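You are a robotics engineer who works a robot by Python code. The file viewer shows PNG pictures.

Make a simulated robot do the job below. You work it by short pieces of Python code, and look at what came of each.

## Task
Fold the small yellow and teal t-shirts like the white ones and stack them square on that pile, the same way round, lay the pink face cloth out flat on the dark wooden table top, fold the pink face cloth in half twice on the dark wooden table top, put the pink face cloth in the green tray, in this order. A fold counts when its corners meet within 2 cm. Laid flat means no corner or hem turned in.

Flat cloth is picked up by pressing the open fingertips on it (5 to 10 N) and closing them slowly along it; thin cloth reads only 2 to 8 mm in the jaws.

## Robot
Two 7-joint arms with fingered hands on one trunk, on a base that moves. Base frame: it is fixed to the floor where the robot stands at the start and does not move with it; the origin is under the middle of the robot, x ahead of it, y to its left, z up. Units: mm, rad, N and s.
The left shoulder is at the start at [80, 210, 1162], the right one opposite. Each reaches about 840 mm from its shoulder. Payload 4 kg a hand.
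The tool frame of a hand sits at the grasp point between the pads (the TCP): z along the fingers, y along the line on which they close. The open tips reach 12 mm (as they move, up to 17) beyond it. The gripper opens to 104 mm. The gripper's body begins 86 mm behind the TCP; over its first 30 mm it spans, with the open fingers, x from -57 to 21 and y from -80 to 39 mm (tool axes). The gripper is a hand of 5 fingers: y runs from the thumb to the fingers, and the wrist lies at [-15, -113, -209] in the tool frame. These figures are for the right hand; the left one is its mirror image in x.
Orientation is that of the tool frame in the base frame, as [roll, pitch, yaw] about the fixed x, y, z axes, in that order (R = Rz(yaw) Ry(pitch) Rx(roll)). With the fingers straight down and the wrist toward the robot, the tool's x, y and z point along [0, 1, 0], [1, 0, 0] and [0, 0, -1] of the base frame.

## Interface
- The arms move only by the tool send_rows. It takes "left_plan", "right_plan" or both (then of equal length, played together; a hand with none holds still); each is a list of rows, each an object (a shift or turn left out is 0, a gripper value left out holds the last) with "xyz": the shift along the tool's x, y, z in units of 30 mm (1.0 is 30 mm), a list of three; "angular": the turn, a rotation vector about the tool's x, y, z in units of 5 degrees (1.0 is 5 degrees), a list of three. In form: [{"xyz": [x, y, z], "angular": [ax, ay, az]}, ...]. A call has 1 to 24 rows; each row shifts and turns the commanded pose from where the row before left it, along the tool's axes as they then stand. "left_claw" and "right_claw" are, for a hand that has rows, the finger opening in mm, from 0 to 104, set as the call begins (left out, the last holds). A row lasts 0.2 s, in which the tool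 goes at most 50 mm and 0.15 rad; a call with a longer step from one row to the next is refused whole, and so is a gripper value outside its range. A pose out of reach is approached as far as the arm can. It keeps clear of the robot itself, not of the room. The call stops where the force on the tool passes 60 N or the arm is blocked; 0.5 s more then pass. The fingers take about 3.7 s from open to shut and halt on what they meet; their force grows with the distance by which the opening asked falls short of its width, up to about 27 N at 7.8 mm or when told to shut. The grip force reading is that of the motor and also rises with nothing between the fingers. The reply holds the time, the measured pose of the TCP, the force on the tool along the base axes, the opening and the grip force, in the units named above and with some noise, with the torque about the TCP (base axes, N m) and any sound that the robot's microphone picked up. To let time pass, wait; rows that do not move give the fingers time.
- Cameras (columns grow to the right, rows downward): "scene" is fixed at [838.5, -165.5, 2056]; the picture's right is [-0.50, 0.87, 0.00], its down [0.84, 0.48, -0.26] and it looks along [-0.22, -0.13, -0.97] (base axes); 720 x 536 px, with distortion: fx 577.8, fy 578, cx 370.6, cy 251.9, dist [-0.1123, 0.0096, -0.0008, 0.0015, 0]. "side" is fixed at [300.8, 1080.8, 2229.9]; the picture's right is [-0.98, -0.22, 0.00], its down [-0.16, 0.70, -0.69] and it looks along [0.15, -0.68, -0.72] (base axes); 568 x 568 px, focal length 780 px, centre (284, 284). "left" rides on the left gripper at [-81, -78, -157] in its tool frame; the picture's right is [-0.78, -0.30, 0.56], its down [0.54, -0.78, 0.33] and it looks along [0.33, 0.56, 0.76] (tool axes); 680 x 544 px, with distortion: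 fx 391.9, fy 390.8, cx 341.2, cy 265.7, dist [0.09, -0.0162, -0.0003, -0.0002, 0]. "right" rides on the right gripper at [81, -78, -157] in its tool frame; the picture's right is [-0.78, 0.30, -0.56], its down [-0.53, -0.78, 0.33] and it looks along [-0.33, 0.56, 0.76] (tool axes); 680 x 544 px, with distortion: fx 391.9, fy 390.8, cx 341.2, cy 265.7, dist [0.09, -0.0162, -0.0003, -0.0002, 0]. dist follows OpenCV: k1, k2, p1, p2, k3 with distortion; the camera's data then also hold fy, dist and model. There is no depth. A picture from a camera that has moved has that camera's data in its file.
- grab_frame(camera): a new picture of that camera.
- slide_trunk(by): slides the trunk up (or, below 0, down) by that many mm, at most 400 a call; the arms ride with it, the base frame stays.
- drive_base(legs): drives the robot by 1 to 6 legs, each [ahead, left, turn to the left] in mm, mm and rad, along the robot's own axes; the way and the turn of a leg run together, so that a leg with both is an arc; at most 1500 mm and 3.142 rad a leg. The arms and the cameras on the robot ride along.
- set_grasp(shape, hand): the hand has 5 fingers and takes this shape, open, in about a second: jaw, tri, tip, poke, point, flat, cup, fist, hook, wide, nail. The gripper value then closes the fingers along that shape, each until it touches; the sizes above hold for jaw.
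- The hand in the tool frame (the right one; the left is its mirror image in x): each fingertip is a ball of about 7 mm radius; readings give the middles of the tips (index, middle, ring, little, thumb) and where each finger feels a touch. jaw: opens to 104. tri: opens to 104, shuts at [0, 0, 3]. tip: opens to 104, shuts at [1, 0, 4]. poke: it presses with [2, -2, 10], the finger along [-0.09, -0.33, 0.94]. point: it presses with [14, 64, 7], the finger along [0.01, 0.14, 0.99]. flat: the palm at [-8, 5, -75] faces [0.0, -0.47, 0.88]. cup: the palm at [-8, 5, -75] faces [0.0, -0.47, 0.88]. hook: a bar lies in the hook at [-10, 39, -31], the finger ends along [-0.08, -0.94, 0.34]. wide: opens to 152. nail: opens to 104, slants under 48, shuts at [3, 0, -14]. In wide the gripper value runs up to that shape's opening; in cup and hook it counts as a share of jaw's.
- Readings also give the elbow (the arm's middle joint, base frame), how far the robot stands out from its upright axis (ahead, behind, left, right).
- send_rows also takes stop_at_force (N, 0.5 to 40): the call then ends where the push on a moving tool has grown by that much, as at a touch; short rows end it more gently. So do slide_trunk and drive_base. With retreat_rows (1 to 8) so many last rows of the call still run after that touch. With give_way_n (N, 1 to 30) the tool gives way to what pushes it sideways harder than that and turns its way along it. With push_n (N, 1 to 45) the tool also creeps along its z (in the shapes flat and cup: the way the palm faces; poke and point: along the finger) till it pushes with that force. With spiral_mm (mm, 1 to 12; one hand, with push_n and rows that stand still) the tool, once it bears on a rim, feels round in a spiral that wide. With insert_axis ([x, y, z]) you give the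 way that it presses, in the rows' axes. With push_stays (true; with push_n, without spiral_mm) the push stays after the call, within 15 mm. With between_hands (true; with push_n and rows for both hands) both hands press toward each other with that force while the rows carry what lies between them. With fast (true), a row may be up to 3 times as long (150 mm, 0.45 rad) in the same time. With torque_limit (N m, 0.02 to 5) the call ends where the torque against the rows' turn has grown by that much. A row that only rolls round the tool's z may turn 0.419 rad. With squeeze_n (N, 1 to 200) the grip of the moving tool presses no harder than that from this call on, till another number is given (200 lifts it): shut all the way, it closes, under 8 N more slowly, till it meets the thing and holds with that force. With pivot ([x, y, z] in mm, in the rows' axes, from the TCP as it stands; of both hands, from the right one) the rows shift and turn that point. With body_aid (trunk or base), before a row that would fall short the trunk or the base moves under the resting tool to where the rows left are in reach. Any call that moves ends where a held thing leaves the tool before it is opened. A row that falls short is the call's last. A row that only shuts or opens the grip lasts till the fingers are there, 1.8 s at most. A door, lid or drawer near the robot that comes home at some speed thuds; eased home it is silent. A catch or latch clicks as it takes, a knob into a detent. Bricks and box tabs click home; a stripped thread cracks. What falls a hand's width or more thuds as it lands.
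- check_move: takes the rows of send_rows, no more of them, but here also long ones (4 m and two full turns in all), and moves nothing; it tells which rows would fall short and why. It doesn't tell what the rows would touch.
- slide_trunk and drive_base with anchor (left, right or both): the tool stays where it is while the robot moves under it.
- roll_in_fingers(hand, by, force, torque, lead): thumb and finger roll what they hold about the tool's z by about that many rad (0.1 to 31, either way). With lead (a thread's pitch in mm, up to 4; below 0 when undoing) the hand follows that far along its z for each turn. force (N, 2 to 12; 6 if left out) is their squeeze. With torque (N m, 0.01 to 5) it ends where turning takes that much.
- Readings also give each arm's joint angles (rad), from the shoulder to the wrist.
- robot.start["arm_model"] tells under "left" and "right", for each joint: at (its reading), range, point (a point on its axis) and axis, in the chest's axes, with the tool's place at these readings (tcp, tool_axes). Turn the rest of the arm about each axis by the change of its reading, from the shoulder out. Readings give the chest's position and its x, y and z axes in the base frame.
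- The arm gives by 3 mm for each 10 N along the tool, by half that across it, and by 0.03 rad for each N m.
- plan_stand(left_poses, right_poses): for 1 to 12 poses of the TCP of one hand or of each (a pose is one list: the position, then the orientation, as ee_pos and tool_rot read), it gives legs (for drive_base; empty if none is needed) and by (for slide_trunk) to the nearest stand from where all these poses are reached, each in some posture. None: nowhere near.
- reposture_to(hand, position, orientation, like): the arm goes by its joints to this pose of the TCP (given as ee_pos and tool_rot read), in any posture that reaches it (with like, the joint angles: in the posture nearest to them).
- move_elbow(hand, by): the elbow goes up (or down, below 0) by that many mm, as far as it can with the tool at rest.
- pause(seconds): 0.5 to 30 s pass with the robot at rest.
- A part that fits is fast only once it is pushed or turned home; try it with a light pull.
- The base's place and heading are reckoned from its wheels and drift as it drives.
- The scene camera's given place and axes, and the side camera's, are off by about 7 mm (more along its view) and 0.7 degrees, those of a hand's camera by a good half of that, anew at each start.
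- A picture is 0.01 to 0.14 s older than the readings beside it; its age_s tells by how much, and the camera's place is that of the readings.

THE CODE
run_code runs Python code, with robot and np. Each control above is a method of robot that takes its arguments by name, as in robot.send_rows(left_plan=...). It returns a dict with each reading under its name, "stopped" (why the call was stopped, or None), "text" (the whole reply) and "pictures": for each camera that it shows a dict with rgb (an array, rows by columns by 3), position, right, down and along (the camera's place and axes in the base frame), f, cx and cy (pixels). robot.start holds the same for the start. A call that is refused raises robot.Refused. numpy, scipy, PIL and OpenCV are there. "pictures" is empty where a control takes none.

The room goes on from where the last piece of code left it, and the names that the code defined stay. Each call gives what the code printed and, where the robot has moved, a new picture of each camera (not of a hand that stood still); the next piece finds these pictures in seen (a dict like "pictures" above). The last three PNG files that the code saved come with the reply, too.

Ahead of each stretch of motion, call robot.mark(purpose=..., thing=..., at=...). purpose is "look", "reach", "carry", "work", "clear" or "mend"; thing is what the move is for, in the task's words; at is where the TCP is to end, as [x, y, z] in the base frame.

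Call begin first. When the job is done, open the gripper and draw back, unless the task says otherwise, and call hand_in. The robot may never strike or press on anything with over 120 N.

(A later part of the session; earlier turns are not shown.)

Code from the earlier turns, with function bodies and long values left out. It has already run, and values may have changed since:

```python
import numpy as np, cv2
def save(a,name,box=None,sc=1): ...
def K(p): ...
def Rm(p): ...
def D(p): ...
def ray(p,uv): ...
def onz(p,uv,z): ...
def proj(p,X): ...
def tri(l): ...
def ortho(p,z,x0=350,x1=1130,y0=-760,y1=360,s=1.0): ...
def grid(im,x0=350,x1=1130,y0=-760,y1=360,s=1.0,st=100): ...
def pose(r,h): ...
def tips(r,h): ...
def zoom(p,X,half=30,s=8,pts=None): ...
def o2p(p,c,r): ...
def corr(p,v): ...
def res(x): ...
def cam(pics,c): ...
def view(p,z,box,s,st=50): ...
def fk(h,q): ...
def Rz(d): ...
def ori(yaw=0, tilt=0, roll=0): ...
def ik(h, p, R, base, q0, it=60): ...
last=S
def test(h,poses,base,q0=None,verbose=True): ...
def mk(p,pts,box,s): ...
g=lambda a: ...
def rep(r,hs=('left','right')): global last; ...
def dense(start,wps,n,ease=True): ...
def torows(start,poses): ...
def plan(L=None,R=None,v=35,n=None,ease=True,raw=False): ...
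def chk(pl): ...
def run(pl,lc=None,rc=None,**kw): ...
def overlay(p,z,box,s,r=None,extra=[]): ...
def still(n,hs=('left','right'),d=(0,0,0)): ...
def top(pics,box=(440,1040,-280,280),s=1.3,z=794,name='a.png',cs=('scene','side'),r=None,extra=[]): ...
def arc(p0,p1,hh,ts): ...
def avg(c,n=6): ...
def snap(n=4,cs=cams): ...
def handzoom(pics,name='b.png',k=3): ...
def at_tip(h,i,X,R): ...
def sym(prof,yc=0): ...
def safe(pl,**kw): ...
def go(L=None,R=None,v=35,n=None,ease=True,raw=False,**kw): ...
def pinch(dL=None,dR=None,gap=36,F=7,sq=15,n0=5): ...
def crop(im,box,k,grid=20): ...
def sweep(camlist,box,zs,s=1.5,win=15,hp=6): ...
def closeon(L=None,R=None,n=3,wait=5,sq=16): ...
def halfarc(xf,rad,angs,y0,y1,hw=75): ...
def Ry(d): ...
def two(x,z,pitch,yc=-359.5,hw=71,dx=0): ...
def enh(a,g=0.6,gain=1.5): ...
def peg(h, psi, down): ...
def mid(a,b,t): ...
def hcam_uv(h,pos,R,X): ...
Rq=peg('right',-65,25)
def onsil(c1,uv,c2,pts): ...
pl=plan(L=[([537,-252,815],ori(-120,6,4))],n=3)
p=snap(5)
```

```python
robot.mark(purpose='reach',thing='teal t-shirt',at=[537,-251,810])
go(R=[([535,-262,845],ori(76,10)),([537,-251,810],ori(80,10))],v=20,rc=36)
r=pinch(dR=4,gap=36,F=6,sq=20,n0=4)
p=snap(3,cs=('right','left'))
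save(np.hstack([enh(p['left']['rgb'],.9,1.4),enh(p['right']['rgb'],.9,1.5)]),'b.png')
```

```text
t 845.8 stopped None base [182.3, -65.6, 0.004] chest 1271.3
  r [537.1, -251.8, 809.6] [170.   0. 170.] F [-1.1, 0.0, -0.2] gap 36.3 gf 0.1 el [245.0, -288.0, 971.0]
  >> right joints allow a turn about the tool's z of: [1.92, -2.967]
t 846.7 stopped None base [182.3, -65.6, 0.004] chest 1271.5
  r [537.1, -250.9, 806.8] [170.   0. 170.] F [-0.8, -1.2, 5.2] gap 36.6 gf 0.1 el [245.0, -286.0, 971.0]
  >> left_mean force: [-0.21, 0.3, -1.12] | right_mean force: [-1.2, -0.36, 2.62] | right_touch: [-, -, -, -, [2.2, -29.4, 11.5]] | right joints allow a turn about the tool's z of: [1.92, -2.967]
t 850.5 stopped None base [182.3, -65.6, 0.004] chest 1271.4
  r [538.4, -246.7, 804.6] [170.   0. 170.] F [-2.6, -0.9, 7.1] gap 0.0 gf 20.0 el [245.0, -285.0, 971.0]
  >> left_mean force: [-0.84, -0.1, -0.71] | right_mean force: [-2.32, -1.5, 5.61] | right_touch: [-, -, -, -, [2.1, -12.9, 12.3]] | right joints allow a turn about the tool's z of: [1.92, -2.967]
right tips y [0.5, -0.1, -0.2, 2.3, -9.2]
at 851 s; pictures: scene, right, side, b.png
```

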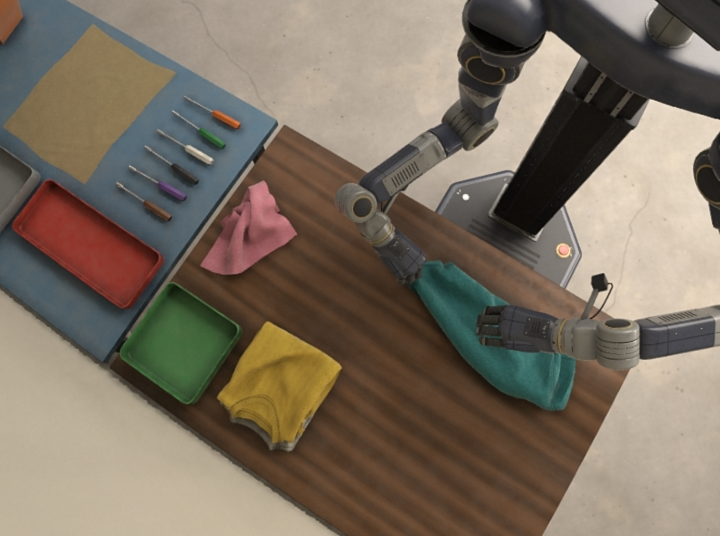

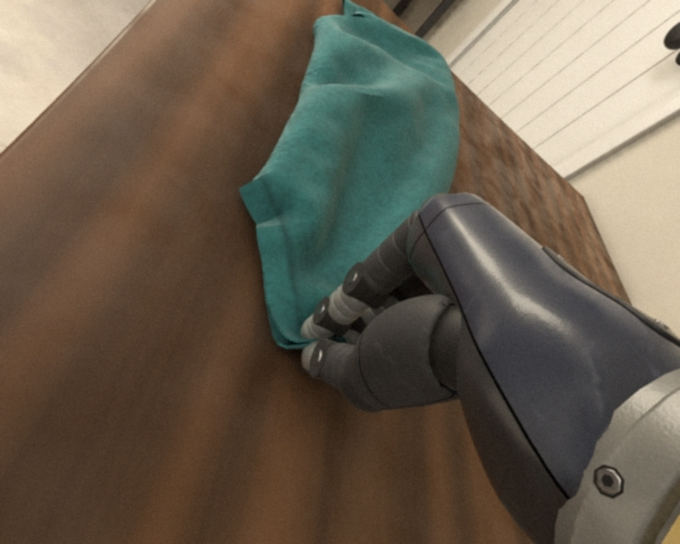

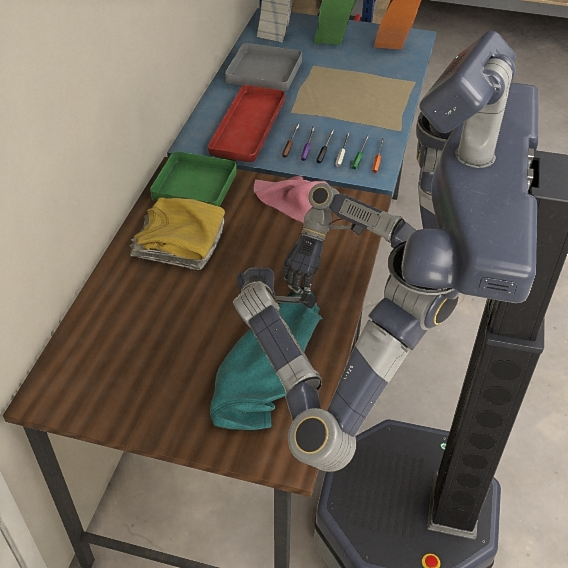

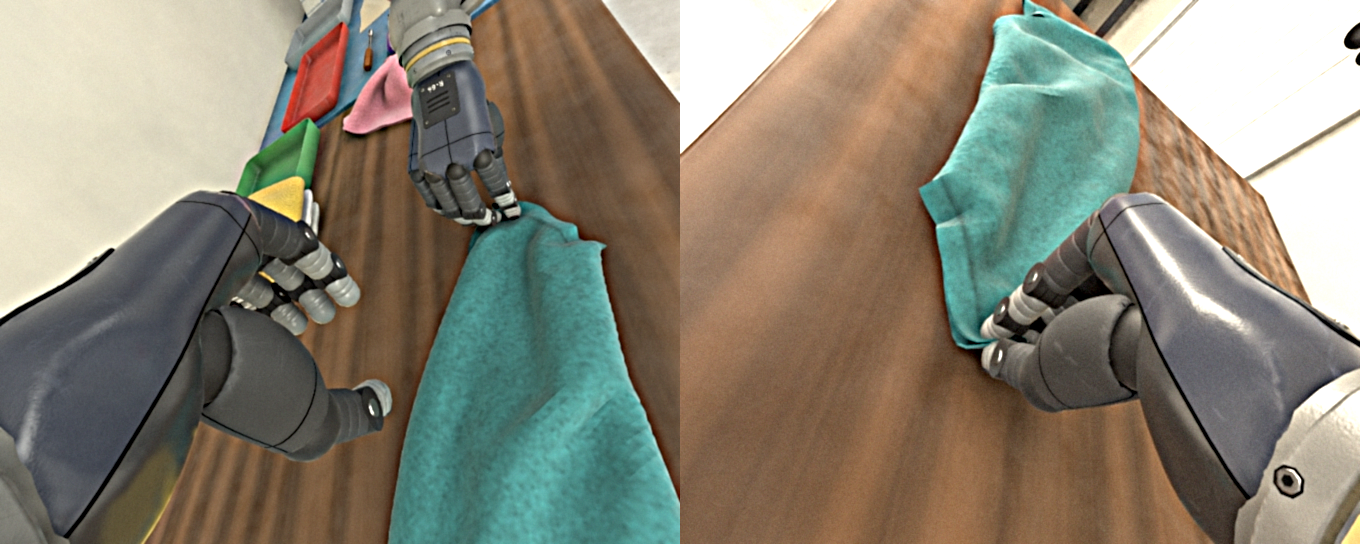

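```python
robot.mark(purpose='carry',thing='teal t-shirt',at=[580,-160,1330])
RLa=pose(last,'left')[1]; Rp=peg('left',60,25)
pl=plan(R=[([545,-235,900],ori(80,10)),([560,-190,1030],ori(84,10,-3)),([575,-160,1170],ori(98,9,-10)),([580,-155,1290],ori(118,7,-20)),([580,-160,1332],ori(142,5,-28))],
        L=[([610,40,1000],mid(RLa,Rp,.2)),([640,110,1040],mid(RLa,Rp,.5)),([670,110,1080],mid(RLa,Rp,.8)),([690,70,1105],Rp),([695,20,1120],Rp)],v=28)
safe(pl)
print([t[1] for t in last['right_fingertips']])
rep(robot.pause(seconds=1.5))
p=snap(5)
save(np.hstack([enh(p['left']['rgb'],.9,1.5),enh(p['right']['rgb'],.9,1.3)]),'b.png')
save(np.hstack([enh(crop(p['scene']['rgb'],(380,200,550,350),4.5),.9,1.5),enh(crop(p['side']['rgb'],(200,130,330,355),3),.9,1.5)]),'a.png')
```

```text
t 855.4 stopped None base [182.3, -65.6, 0.004] chest 1270.7
  l [645.5, 109.5, 1047.2] [163.  37.  32.] F [-1.3, 0.2, -2.3] gap 35.7 gf 0.0 el [359.0, 392.0, 1136.0]
  r [569.4, -169.0, 1104.7] [ 170.    7. -180.] F [-0.5, 0.4, 0.5] gap 0.0 gf 19.5 el [408.0, -443.0, 1065.0]
  >> left joints allow a turn about the tool's z of: [1.222, -1.396] | right joints allow a turn about the tool's z of: [1.571, -2.793]
t 859.1 stopped None base [182.3, -65.6, 0.004] chest 1269.5
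  l [694.9, 19.4, 1120.0] [-180.   65.   60.] F [-0.2, 2.1, -1.5] gap 35.7 gf 0.1 el [421.0, 372.0, 1161.0]
  r [580.5, -161.3, 1330.5] [ 174.   28. -131.] F [-2.1, 2.3, -2.2] gap 0.0 gf 19.6 el [503.0, -458.0, 1284.0]
  >> left joints allow a turn about the tool's z of: [1.396, -2.269] | right joints allow a turn about the tool's z of: [1.571, -0.349]
[0.5, -0.1, -0.2, 2.3, -9.2]
t 860.7 stopped None base [182.3, -65.6, 0.004] chest 1269.4
  l [695.1, 20.1, 1120.1] [180.  65.  60.] F [0.1, 1.1, -1.7] gap 35.7 gf 0.1 el [421.0, 372.0, 1161.0]
  r [580.8, -160.2, 1331.0] [ 174.   28. -131.] F [-1.4, 1.8, -1.4] gap 0.0 gf 19.6 el [503.0, -458.0, 1283.0]
  >> left_mean force: [0.03, 1.2, -1.76] | right_mean force: [-1.53, 1.81, -1.32]
at 861 s; pictures: scene, right, left, side, b.png, a.png
```

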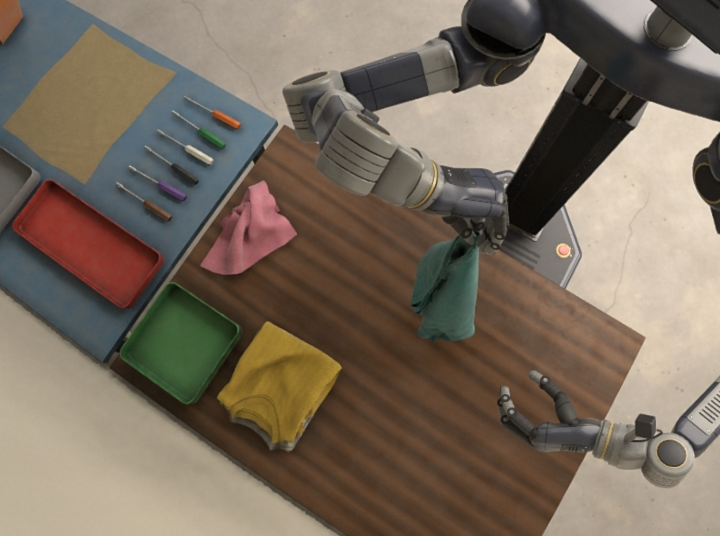

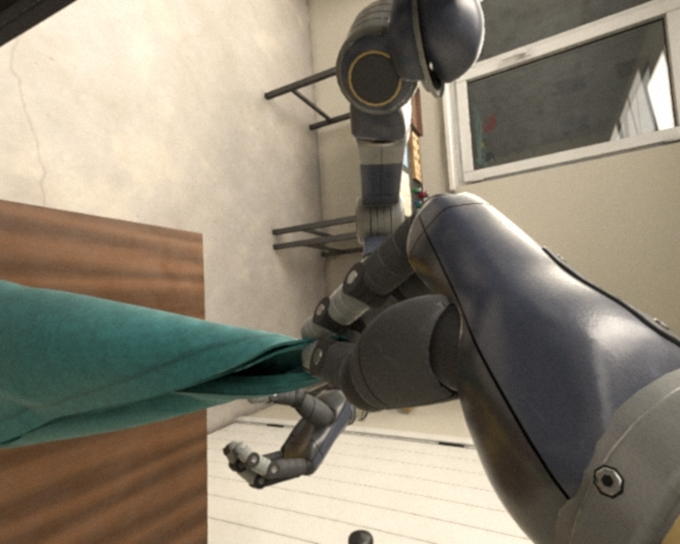

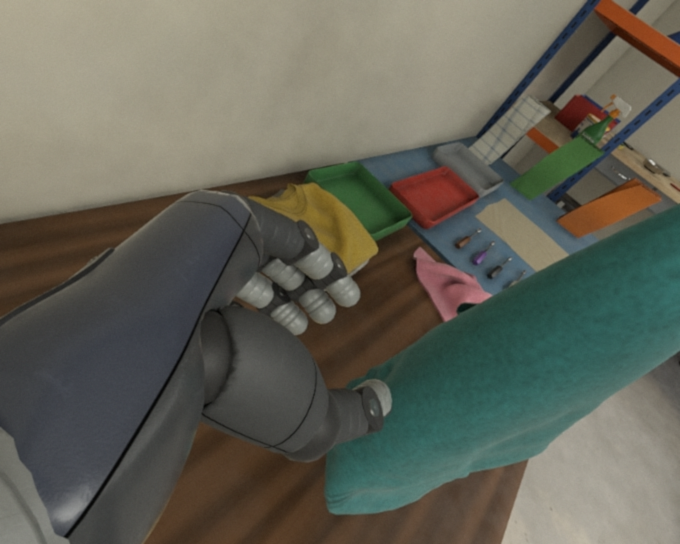

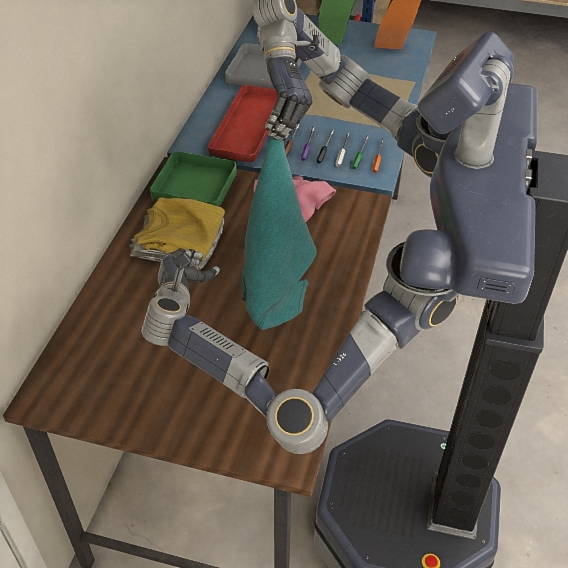

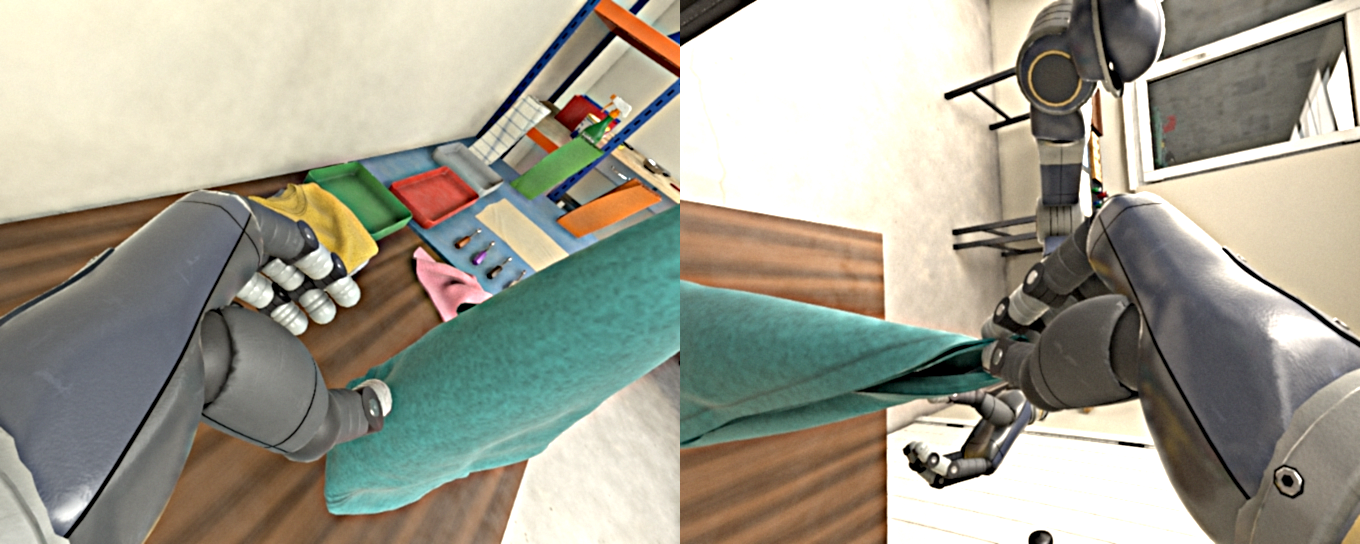

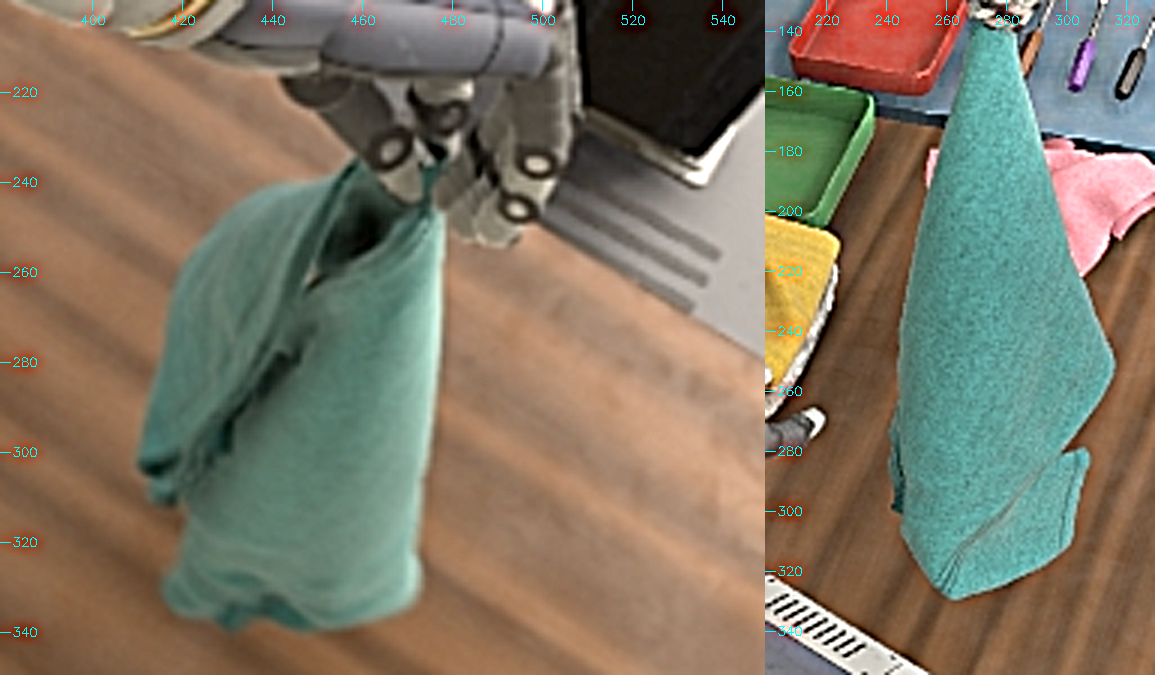

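```python
cl,cr,csc,csd=[cam(p,c) for c in('left','right','scene','side')]
print('A',tri([(cl,(458,308)),(csc,(410,303))]))
for z in(1020,1050,1080): print(z,onz(csc,(410,303),z).round(),onz(csc,(420,260),z-40).round(),np.ravel(proj(cl,np.array([onz(csc,(410,303),z)]))).round(),np.ravel(proj(cr,np.array([onz(csc,(410,303),z)]))).round(),np.ravel(proj(csd,np.array([onz(csc,(410,303),z)]))).round())
save(np.hstack([enh(crop(p['left']['rgb'],(420,270,520,350),8),.8,1.9),enh(crop(p['scene']['rgb'],(395,250,475,330),8),.8,1.7)]),'a.png')
```

```text
A (array([ 653.5, -204. , 1035.7]), [2.0, 2.0])
1020 [ 649. -205. 1020.] [ 559. -230.  980.] [454. 321.] [-93. 464.] [256. 233.]
1050 [ 654. -204. 1050.] [ 566. -228. 1010.] [469. 301.] [-70. 476.] [253. 223.]
1080 [ 659. -203. 1080.] [ 574. -227. 1040.] [485. 279.] [-45. 489.] [251. 213.]
at 861 s; pictures: a.png
```

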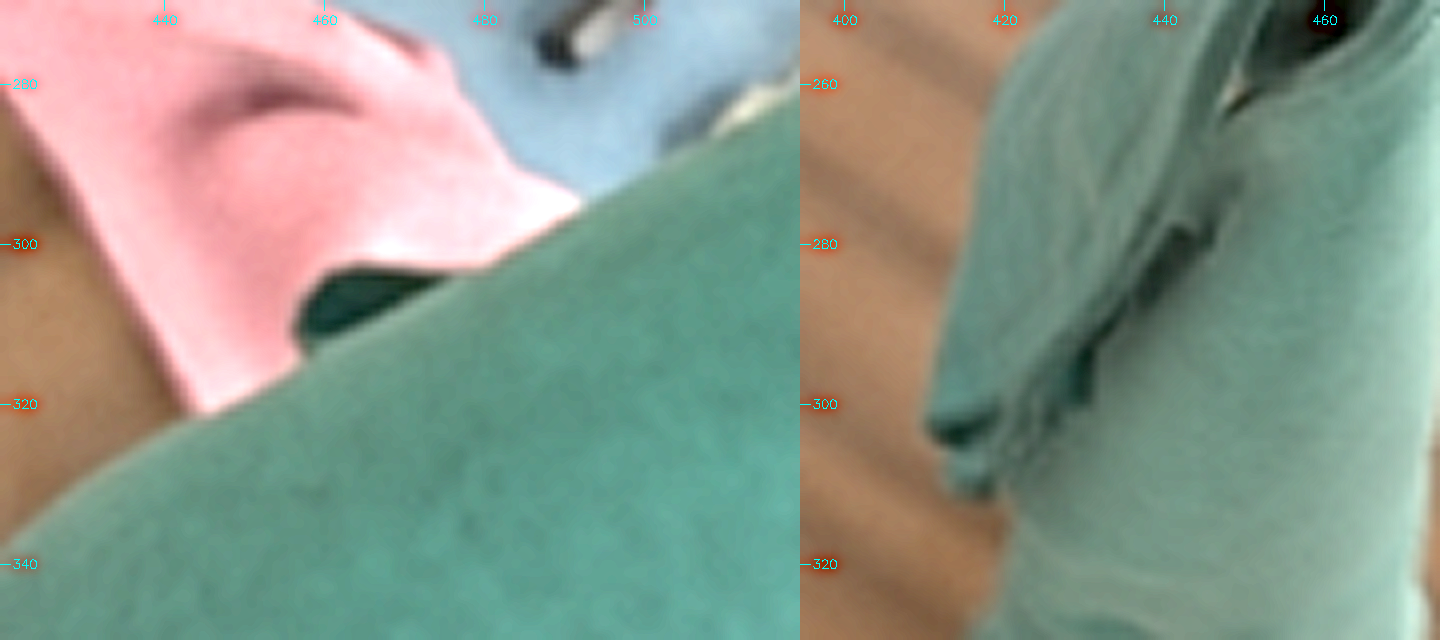

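```python
RR0=pose(last,'right')[1]
for P in([560,-110,1330],[540,-130,1330],[560,-60,1330]):
  for tgt in[(178,0,-35),(178,0,-45),(172,-10,-40),(185,-10,-45)]:
    pl=plan(R=[(P,ori(*tgt))],n=10)
    t=robot.check_move(**pl)['text']; print(P,tgt,t[:110].replace('\n',' | '))
```

```text
[560, -110, 1330] (178, 0, -35) every row is in reach | right fingertips at the last pose, as now bent (base frame): [[558.0, -113.0, 1323.0], [
[560, -110, 1330] (178, 0, -45) every row is in reach | right fingertips at the last pose, as now bent (base frame): [[558.0, -112.0, 1323.0], [
[560, -110, 1330] (172, -10, -40) every row is in reach | right fingertips at the last pose, as now bent (base frame): [[559.0, -112.0, 1323.0], [
[560, -110, 1330] (185, -10, -45) every row is in reach | right fingertips at the last pose, as now bent (base frame): [[559.0, -112.0, 1323.0], [
[540, -130, 1330] (178, 0, -35) every row is in reach | right fingertips at the last pose, as now bent (base frame): [[538.0, -133.0, 1323.0], [
[540, -130, 1330] (178, 0, -45) every row is in reach | right fingertips at the last pose, as now bent (base frame): [[538.0, -132.0, 1323.0], [
[540, -130, 1330] (172, -10, -40) every row is in reach | right fingertips at the last pose, as now bent (base frame): [[539.0, -132.0, 1323.0], [
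[540, -130, 1330] (185, -10, -45) every row is in reach | right fingertips at the last pose, as now bent (base frame): [[540.0, -132.0, 1323.0], [
[560, -60, 1330] (178, 0, -35) every row is in reach | right fingertips at the last pose, as now bent (base frame): [[558.0, -63.0, 1323.0], [5
[560, -60, 1330] (178, 0, -45) every row is in reach | right fingertips at the last pose, as now bent (base frame): [[558.0, -62.0, 1323.0], [5
[560, -60, 1330] (172, -10, -40) every row is in reach | right fingertips at the last pose, as now bent (base frame): [[559.0, -62.0, 1323.0], [5
[560, -60, 1330] (185, -10, -45) every row is in reach | right fingertips at the last pose, as now bent (base frame): [[559.0, -62.0, 1323.0], [5
at 861 s; pictures: scene, side
```

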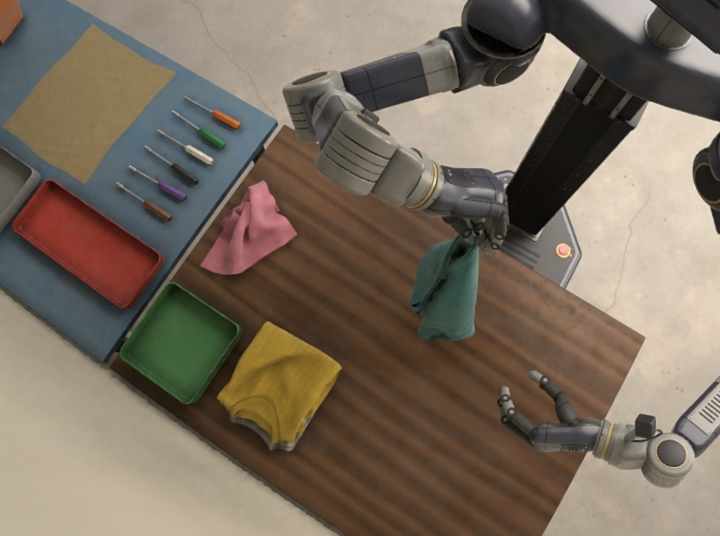

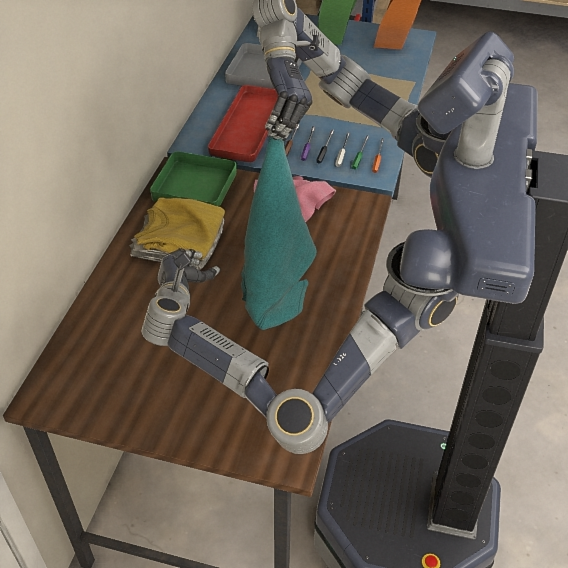

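```python
robot.mark(purpose='reach',thing='teal t-shirt',at=[636,-126,1045])
Rp=peg('left',55,25)
safe(plan(R=[([560,-130,1330],ori(186,-4,-36))],L=[([700,-45,1078],Rp)],n=12))
rep(robot.pause(seconds=1.5))
p=snap(5)
save(enh(crop(p['left']['rgb'],(300,180,640,500),3),.85,1.7),'b.png')
save(np.hstack([enh(crop(p['scene']['rgb'],(420,240,540,380),6),.9,1.5),enh(crop(p['side']['rgb'],(210,200,330,340),6),.9,1.5)]),'a.png')
```

```text
Traceback (most recent call last):
  File "code277", line 3, in <module>
    safe(plan(R=[([560,-130,1330],ori(186,-4,-36))],L=[([700,-45,1078],Rp)],n=12))
    ~~~~^^^^^^^^^^^^^^^^^^^^^^^^^^^^^^^^^^^^^^^^^^^^^^^^^^^^^^^^^^^^^^^^^^^^^^^^^^
  File "code78", line 5, in safe
    if 'every row' not in c['text']: raise RuntimeError(c['text'][:500])
                                     ^^^^^^^^^^^^^^^^^^^^^^^^^^^^^^^^^^^
RuntimeError: right hand would fall short: row 11 (row 11: the arm would meet the robot's body; short by 3.0 mm and 0.052 rad; the last pose is in reach with the trunk moved by 50.0 mm; with body_aid the robot looks for a place from which the rows are in reach)
left fingertips at the last pose, as now bent (base frame): [[717.0, -65.0, 1082.0], [721.0, -59.0, 1066.0], [727.0, -52.0, 1053.0], [740.0, -38.0, 1044.0], [676.0, -32.0, 1077.0]]
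right fingertips at the last pose, as now bent (base frame): [[559.0, -
at 861 s; pictures: scene, side
```

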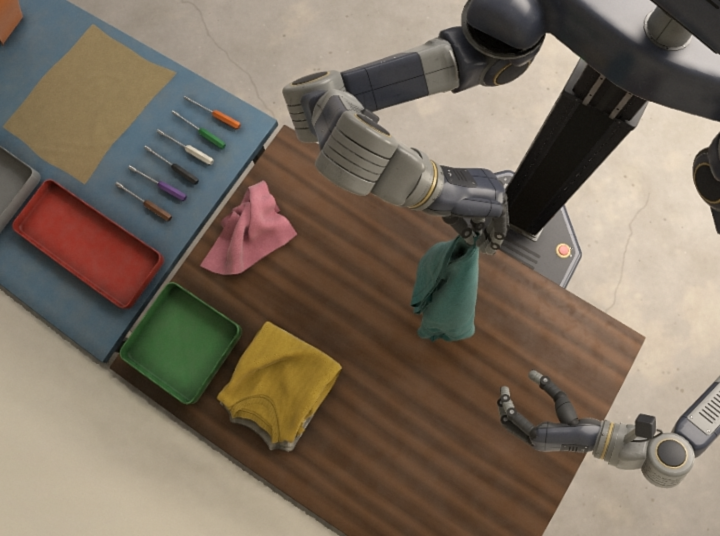

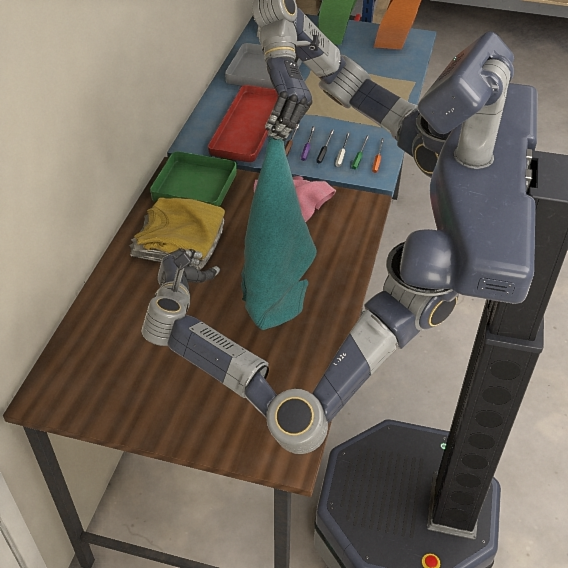

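```python
safe(plan(R=[([560,-125,1330],ori(183,-8,-43))],L=[([700,-45,1078],Rp)],n=12))
rep(robot.pause(seconds=1.5))
p=snap(5)
save(enh(crop(p['left']['rgb'],(300,180,640,500),3),.85,1.7),'b.png')
save(np.hstack([enh(crop(p['scene']['rgb'],(420,240,540,380),6),.9,1.5),enh(crop(p['side']['rgb'],(210,200,330,340),6),.9,1.5)]),'a.png')
```

```text
t 864.4 stopped None base [182.3, -65.6, 0.004] chest 1271.6
  l [700.0, -45.3, 1077.7] [-179.   65.   56.] F [-0.2, 2.0, -2.2] gap 35.7 gf 0.1 el [457.0, 333.0, 1147.0]
  r [559.7, -125.4, 1329.4] [-169.   43.  -79.] F [-1.0, 1.3, -1.0] gap 0.0 gf 19.8 el [518.0, -432.0, 1308.0]
  >> left joints allow a turn about the tool's z of: [1.222, -2.269] | right joints allow a turn about the tool's z of: [2.094, -0.175]
t 866.0 stopped None base [182.3, -65.6, 0.004] chest 1271.6
  l [700.1, -45.2, 1077.8] [-179.   65.   56.] F [-0.3, 2.0, -2.7] gap 35.7 gf 0.0 el [457.0, 333.0, 1147.0]
  r [559.7, -125.4, 1329.4] [-169.   43.  -80.] F [-1.9, 1.9, -1.2] gap 0.0 gf 19.6 el [518.0, -432.0, 1308.0]
  >> left_mean force: [-0.28, 2.0, -2.56] | right_mean force: [-1.73, 1.67, -0.98]
at 866 s; pictures: scene, right, left, side, b.png, a.png
```

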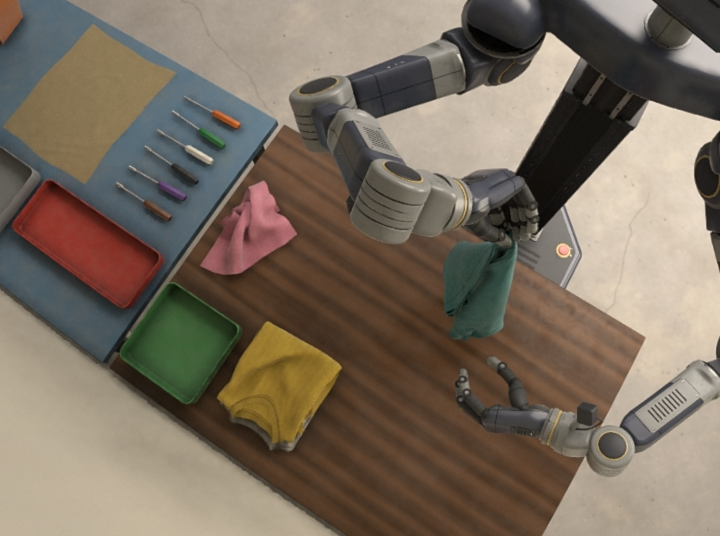

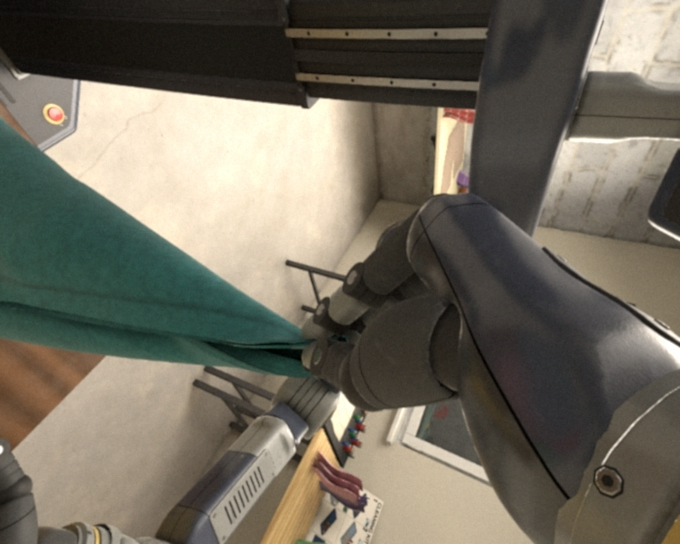

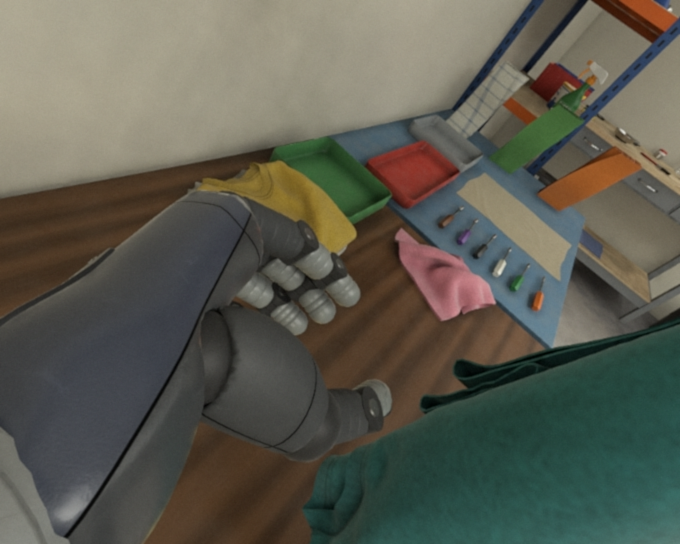

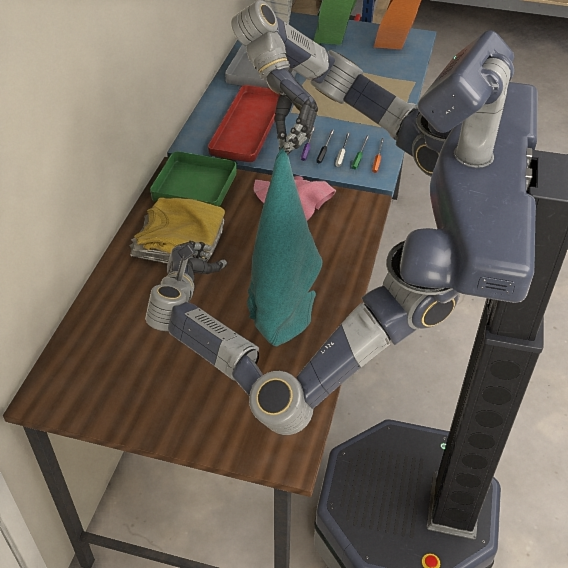

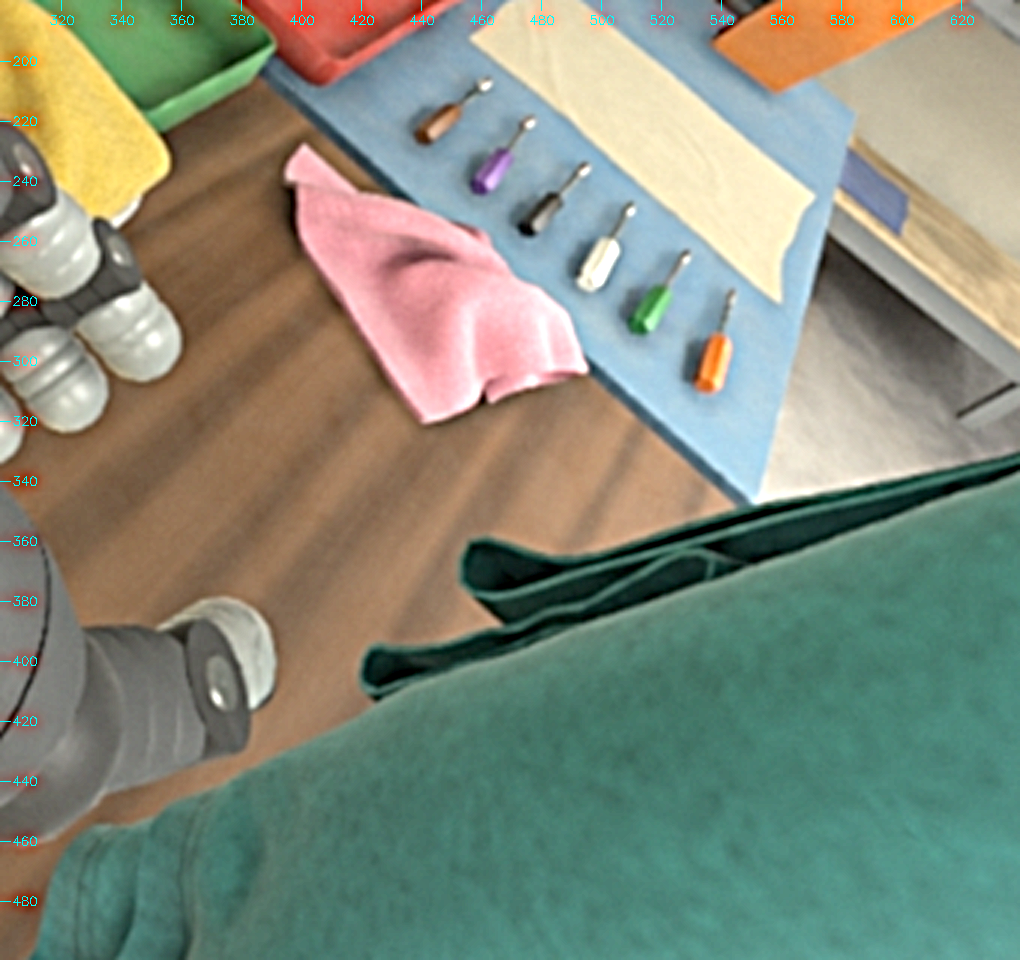

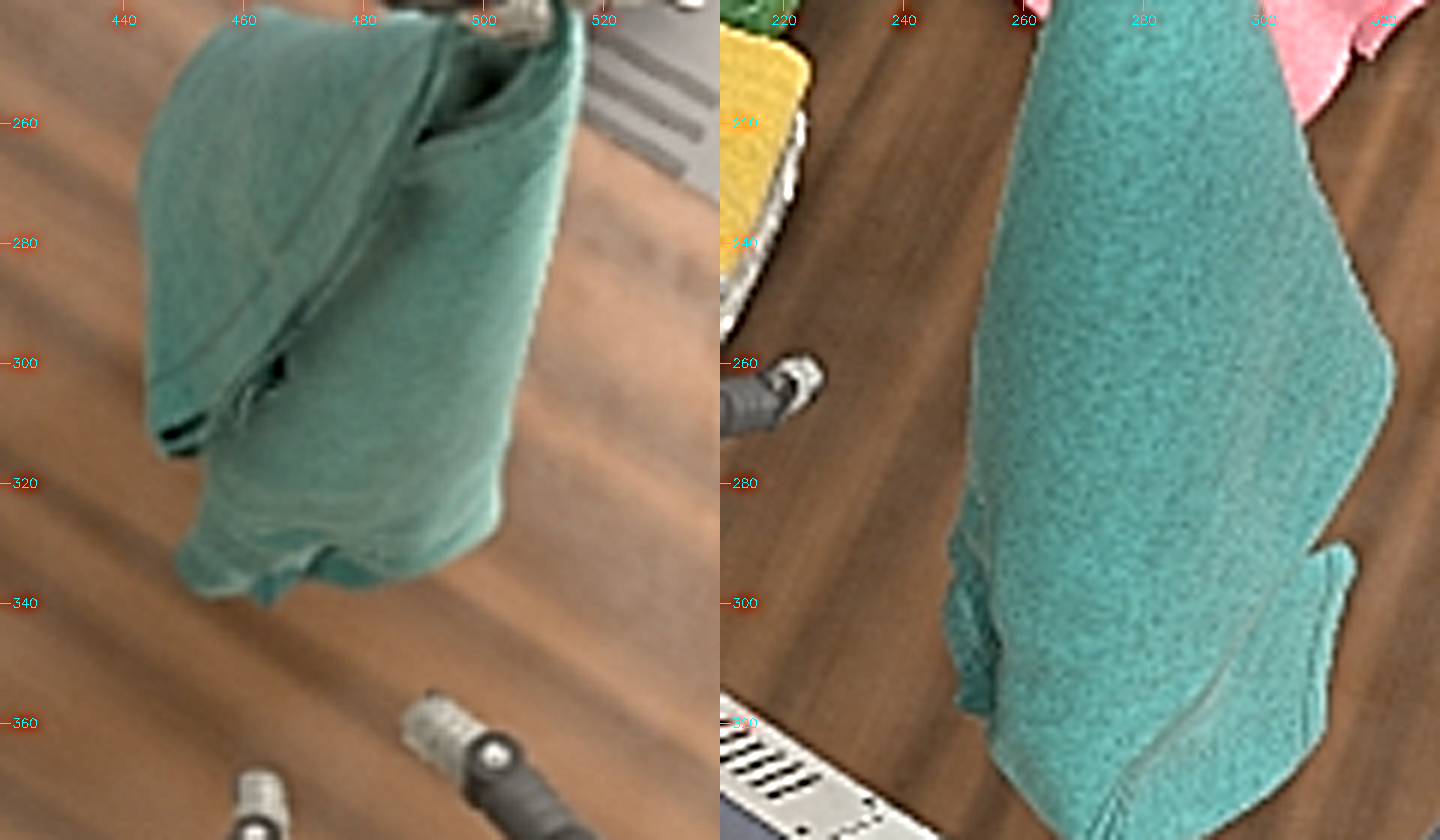

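```python
cl,cr,csc,csd=[cam(p,c) for c in('left','right','scene','side')]
print('A outer',tri([(cl,(457,360)),(csc,(445,312))]))
print('A inner',tri([(cl,(455,377)),(csc,(448,314))]))
print('slv bottom',tri([(cl,(421,403)),(csc,(449,316))]))
print('slv top',tri([(cl,(535,364)),(csc,(466,300))]))
for uv in[(490,367),(540,353),(620,336)]: print('hem',onsil(cl,uv,csc,[(447,311),(455,305),(470,290),(485,268),(492,250)]))
for uv in[(444,295),(443,275),(446,260)]: print('seam',onz(csc,uv,1025).round())
save(enh(crop(p['left']['rgb'],(400,330,580,430),7,10),.7,2.2),'b.png')
```

```text
A outer (array([ 635.5, -142.1, 1038.5]), [0.4, 0.4])
A inner (array([ 631.8, -135.2, 1031.5]), [2.4, 2.4])
slv bottom (array([ 629.2, -131. ,  994. ]), [0.0, 0.0])
slv top (array([ 612.1, -122.9, 1090. ]), [2.8, 2.8])
hem ((array([ 622.7, -134.7, 1058.5]), [0.1, 0.1]), array([453., 306.]))
hem ((array([ 615.3, -131.2, 1092.5]), [0.2, 0.2]), array([460., 300.]))
hem ((array([ 604.4, -127.1, 1131.9]), [0.3, 0.3]), array([469., 291.]))
seam [ 606. -158. 1025.]
seam [ 574. -177. 1025.]
seam [ 546. -186. 1025.]
at 866 s; pictures: b.png
```

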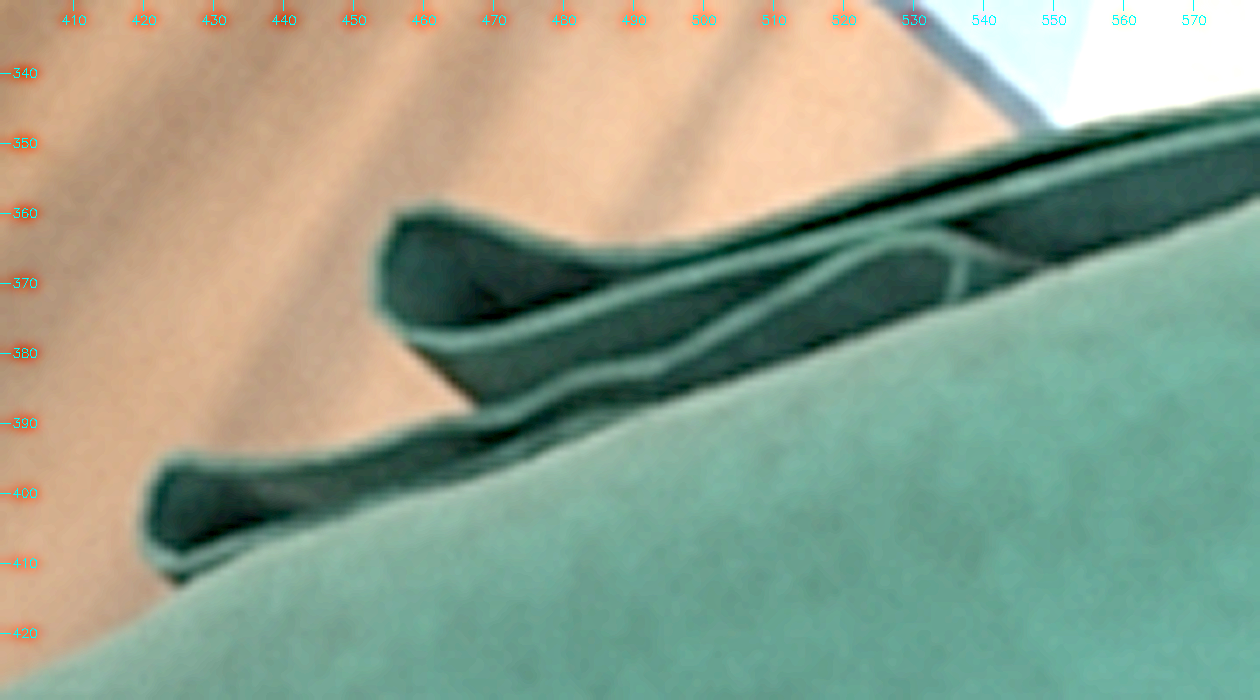

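```python
Rp=peg('left',42,25)
th=np.array([0,-21.5,3.])
W=[(np.array(X)-Rp@th,Rp) for X in([654,-111.5,1053],[626,-129,1041.5],[618.5,-142.3,1037])]
go(L=W[:1],v=20,lc=27)
print(last['left_fingertips'][4])
p=snap(3,cs=('left','scene'))
save(np.hstack([enh(crop(p['left']['rgb'],(300,270,500,450),4),.75,2),enh(crop(p['scene']['rgb'],(420,270,510,360),8),.9,1.5)]),'b.png')
```

```text
t 867.7 stopped None base [182.3, -65.6, 0.004] chest 1271.6
  l [670.4, -126.2, 1054.3] [180.  65.  41.] F [0.6, 1.0, -2.2] gap 25.5 gf 0.0 el [499.0, 272.0, 1141.0]
  >> left joints allow a turn about the tool's z of: [1.047, -2.094]
[-0.7, -20.7, 2.5]
at 868 s; pictures: scene, left, side, b.png
```

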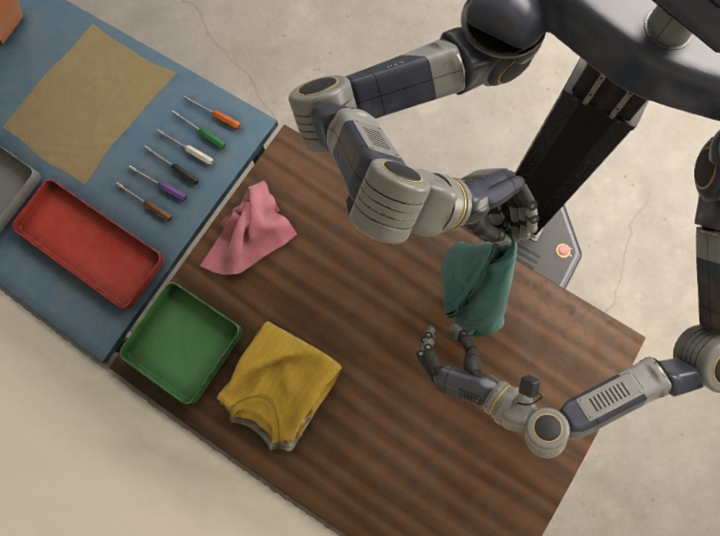

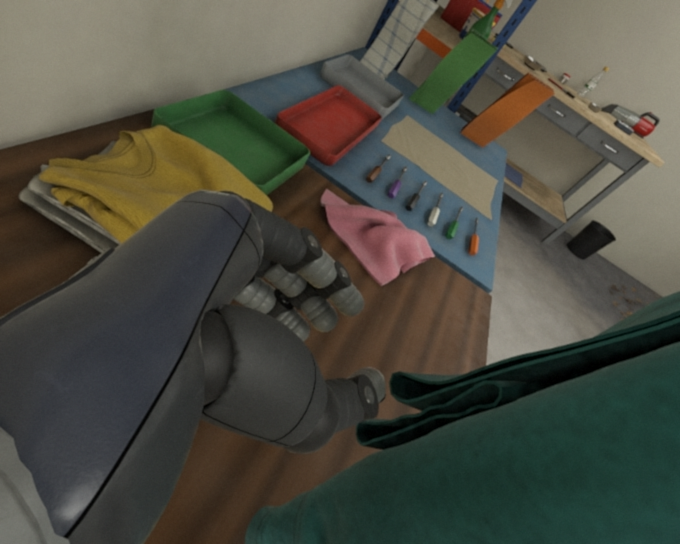

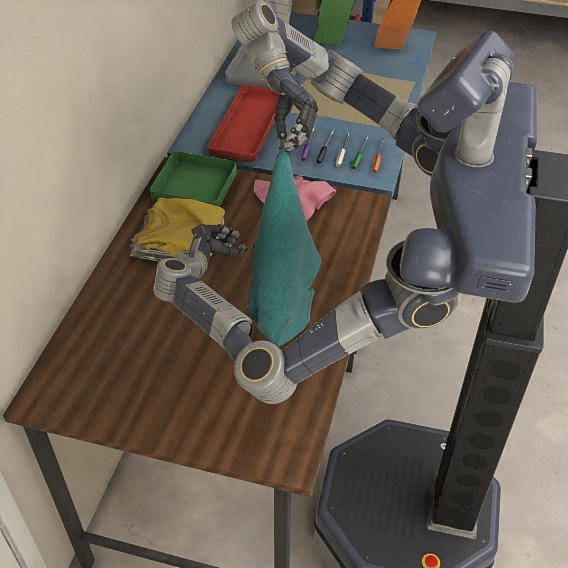

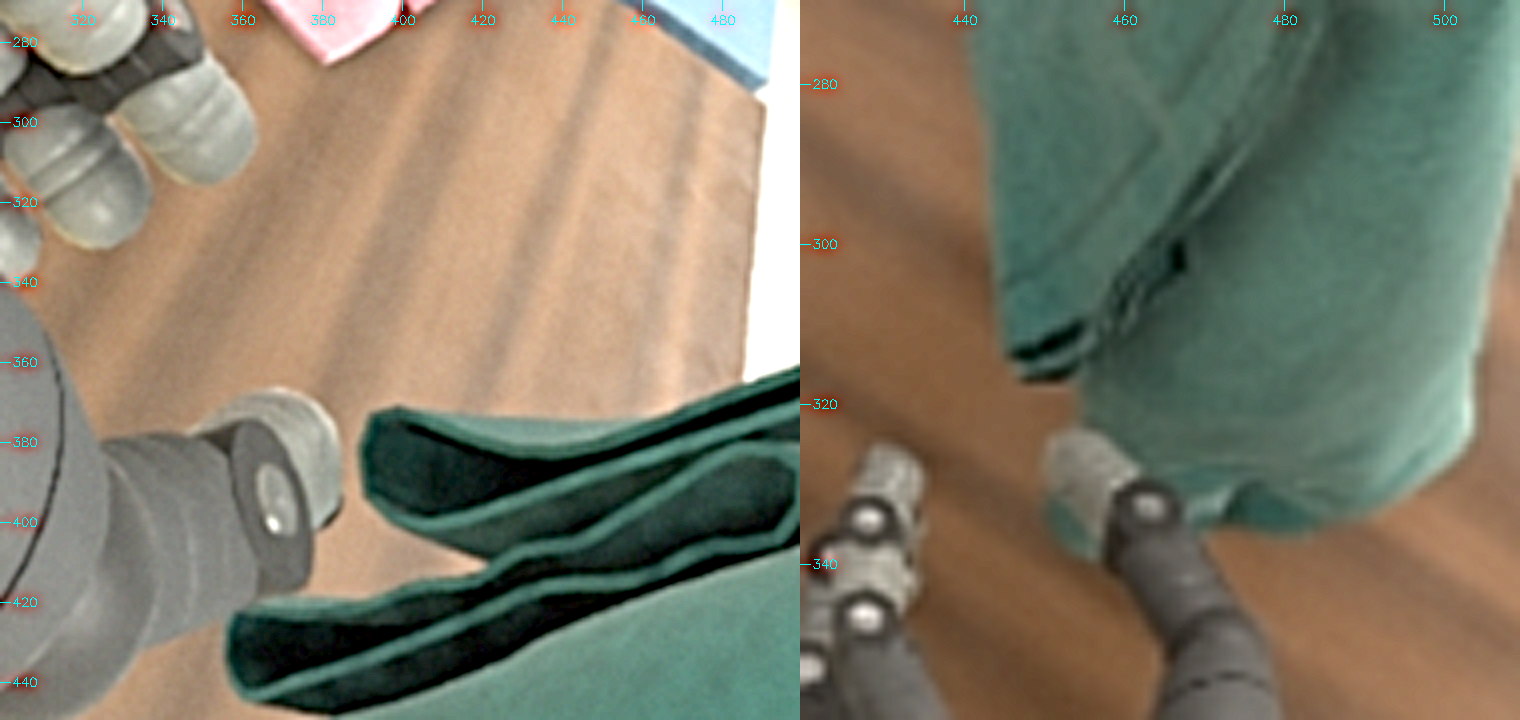

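```python
cl2=cam(p,'left')
a=tri([(cl,(461,379)),(cl2,(404,400)),(cam(p,'scene'),(451,315))]);print('inner',a,tri([(cl,(461,379)),(cl2,(404,400))]))
print('slv',tri([(cl,(470,388)),(cl2,(422,412))]))
go(L=W[1:],v=9)
p=snap(3,cs=('left','scene'))
save(np.hstack([enh(crop(p['left']['rgb'],(280,270,480,450),4),.75,2),enh(crop(p['scene']['rgb'],(410,260,500,350),8),.9,1.5)]),'b.png')
```

```text
inner (array([ 630.4, -129.3, 1038.4]), [2.3, 1.9, 4.1]) (array([ 629.2, -126.9, 1040.6]), [0.4, 0.4])
slv (array([ 621.7, -123.3, 1044.2]), [0.9, 0.9])
t 869.3 stopped None base [182.3, -65.6, 0.004] chest 1270.3
  l [635.1, -156.3, 1038.4] [180.  65.  42.] F [0.7, 2.1, -1.5] gap 25.5 gf 0.0 el [490.0, 272.0, 1125.0]
  >> left joints allow a turn about the tool's z of: [1.222, -2.269]
at 870 s; pictures: scene, left, side, b.png
```

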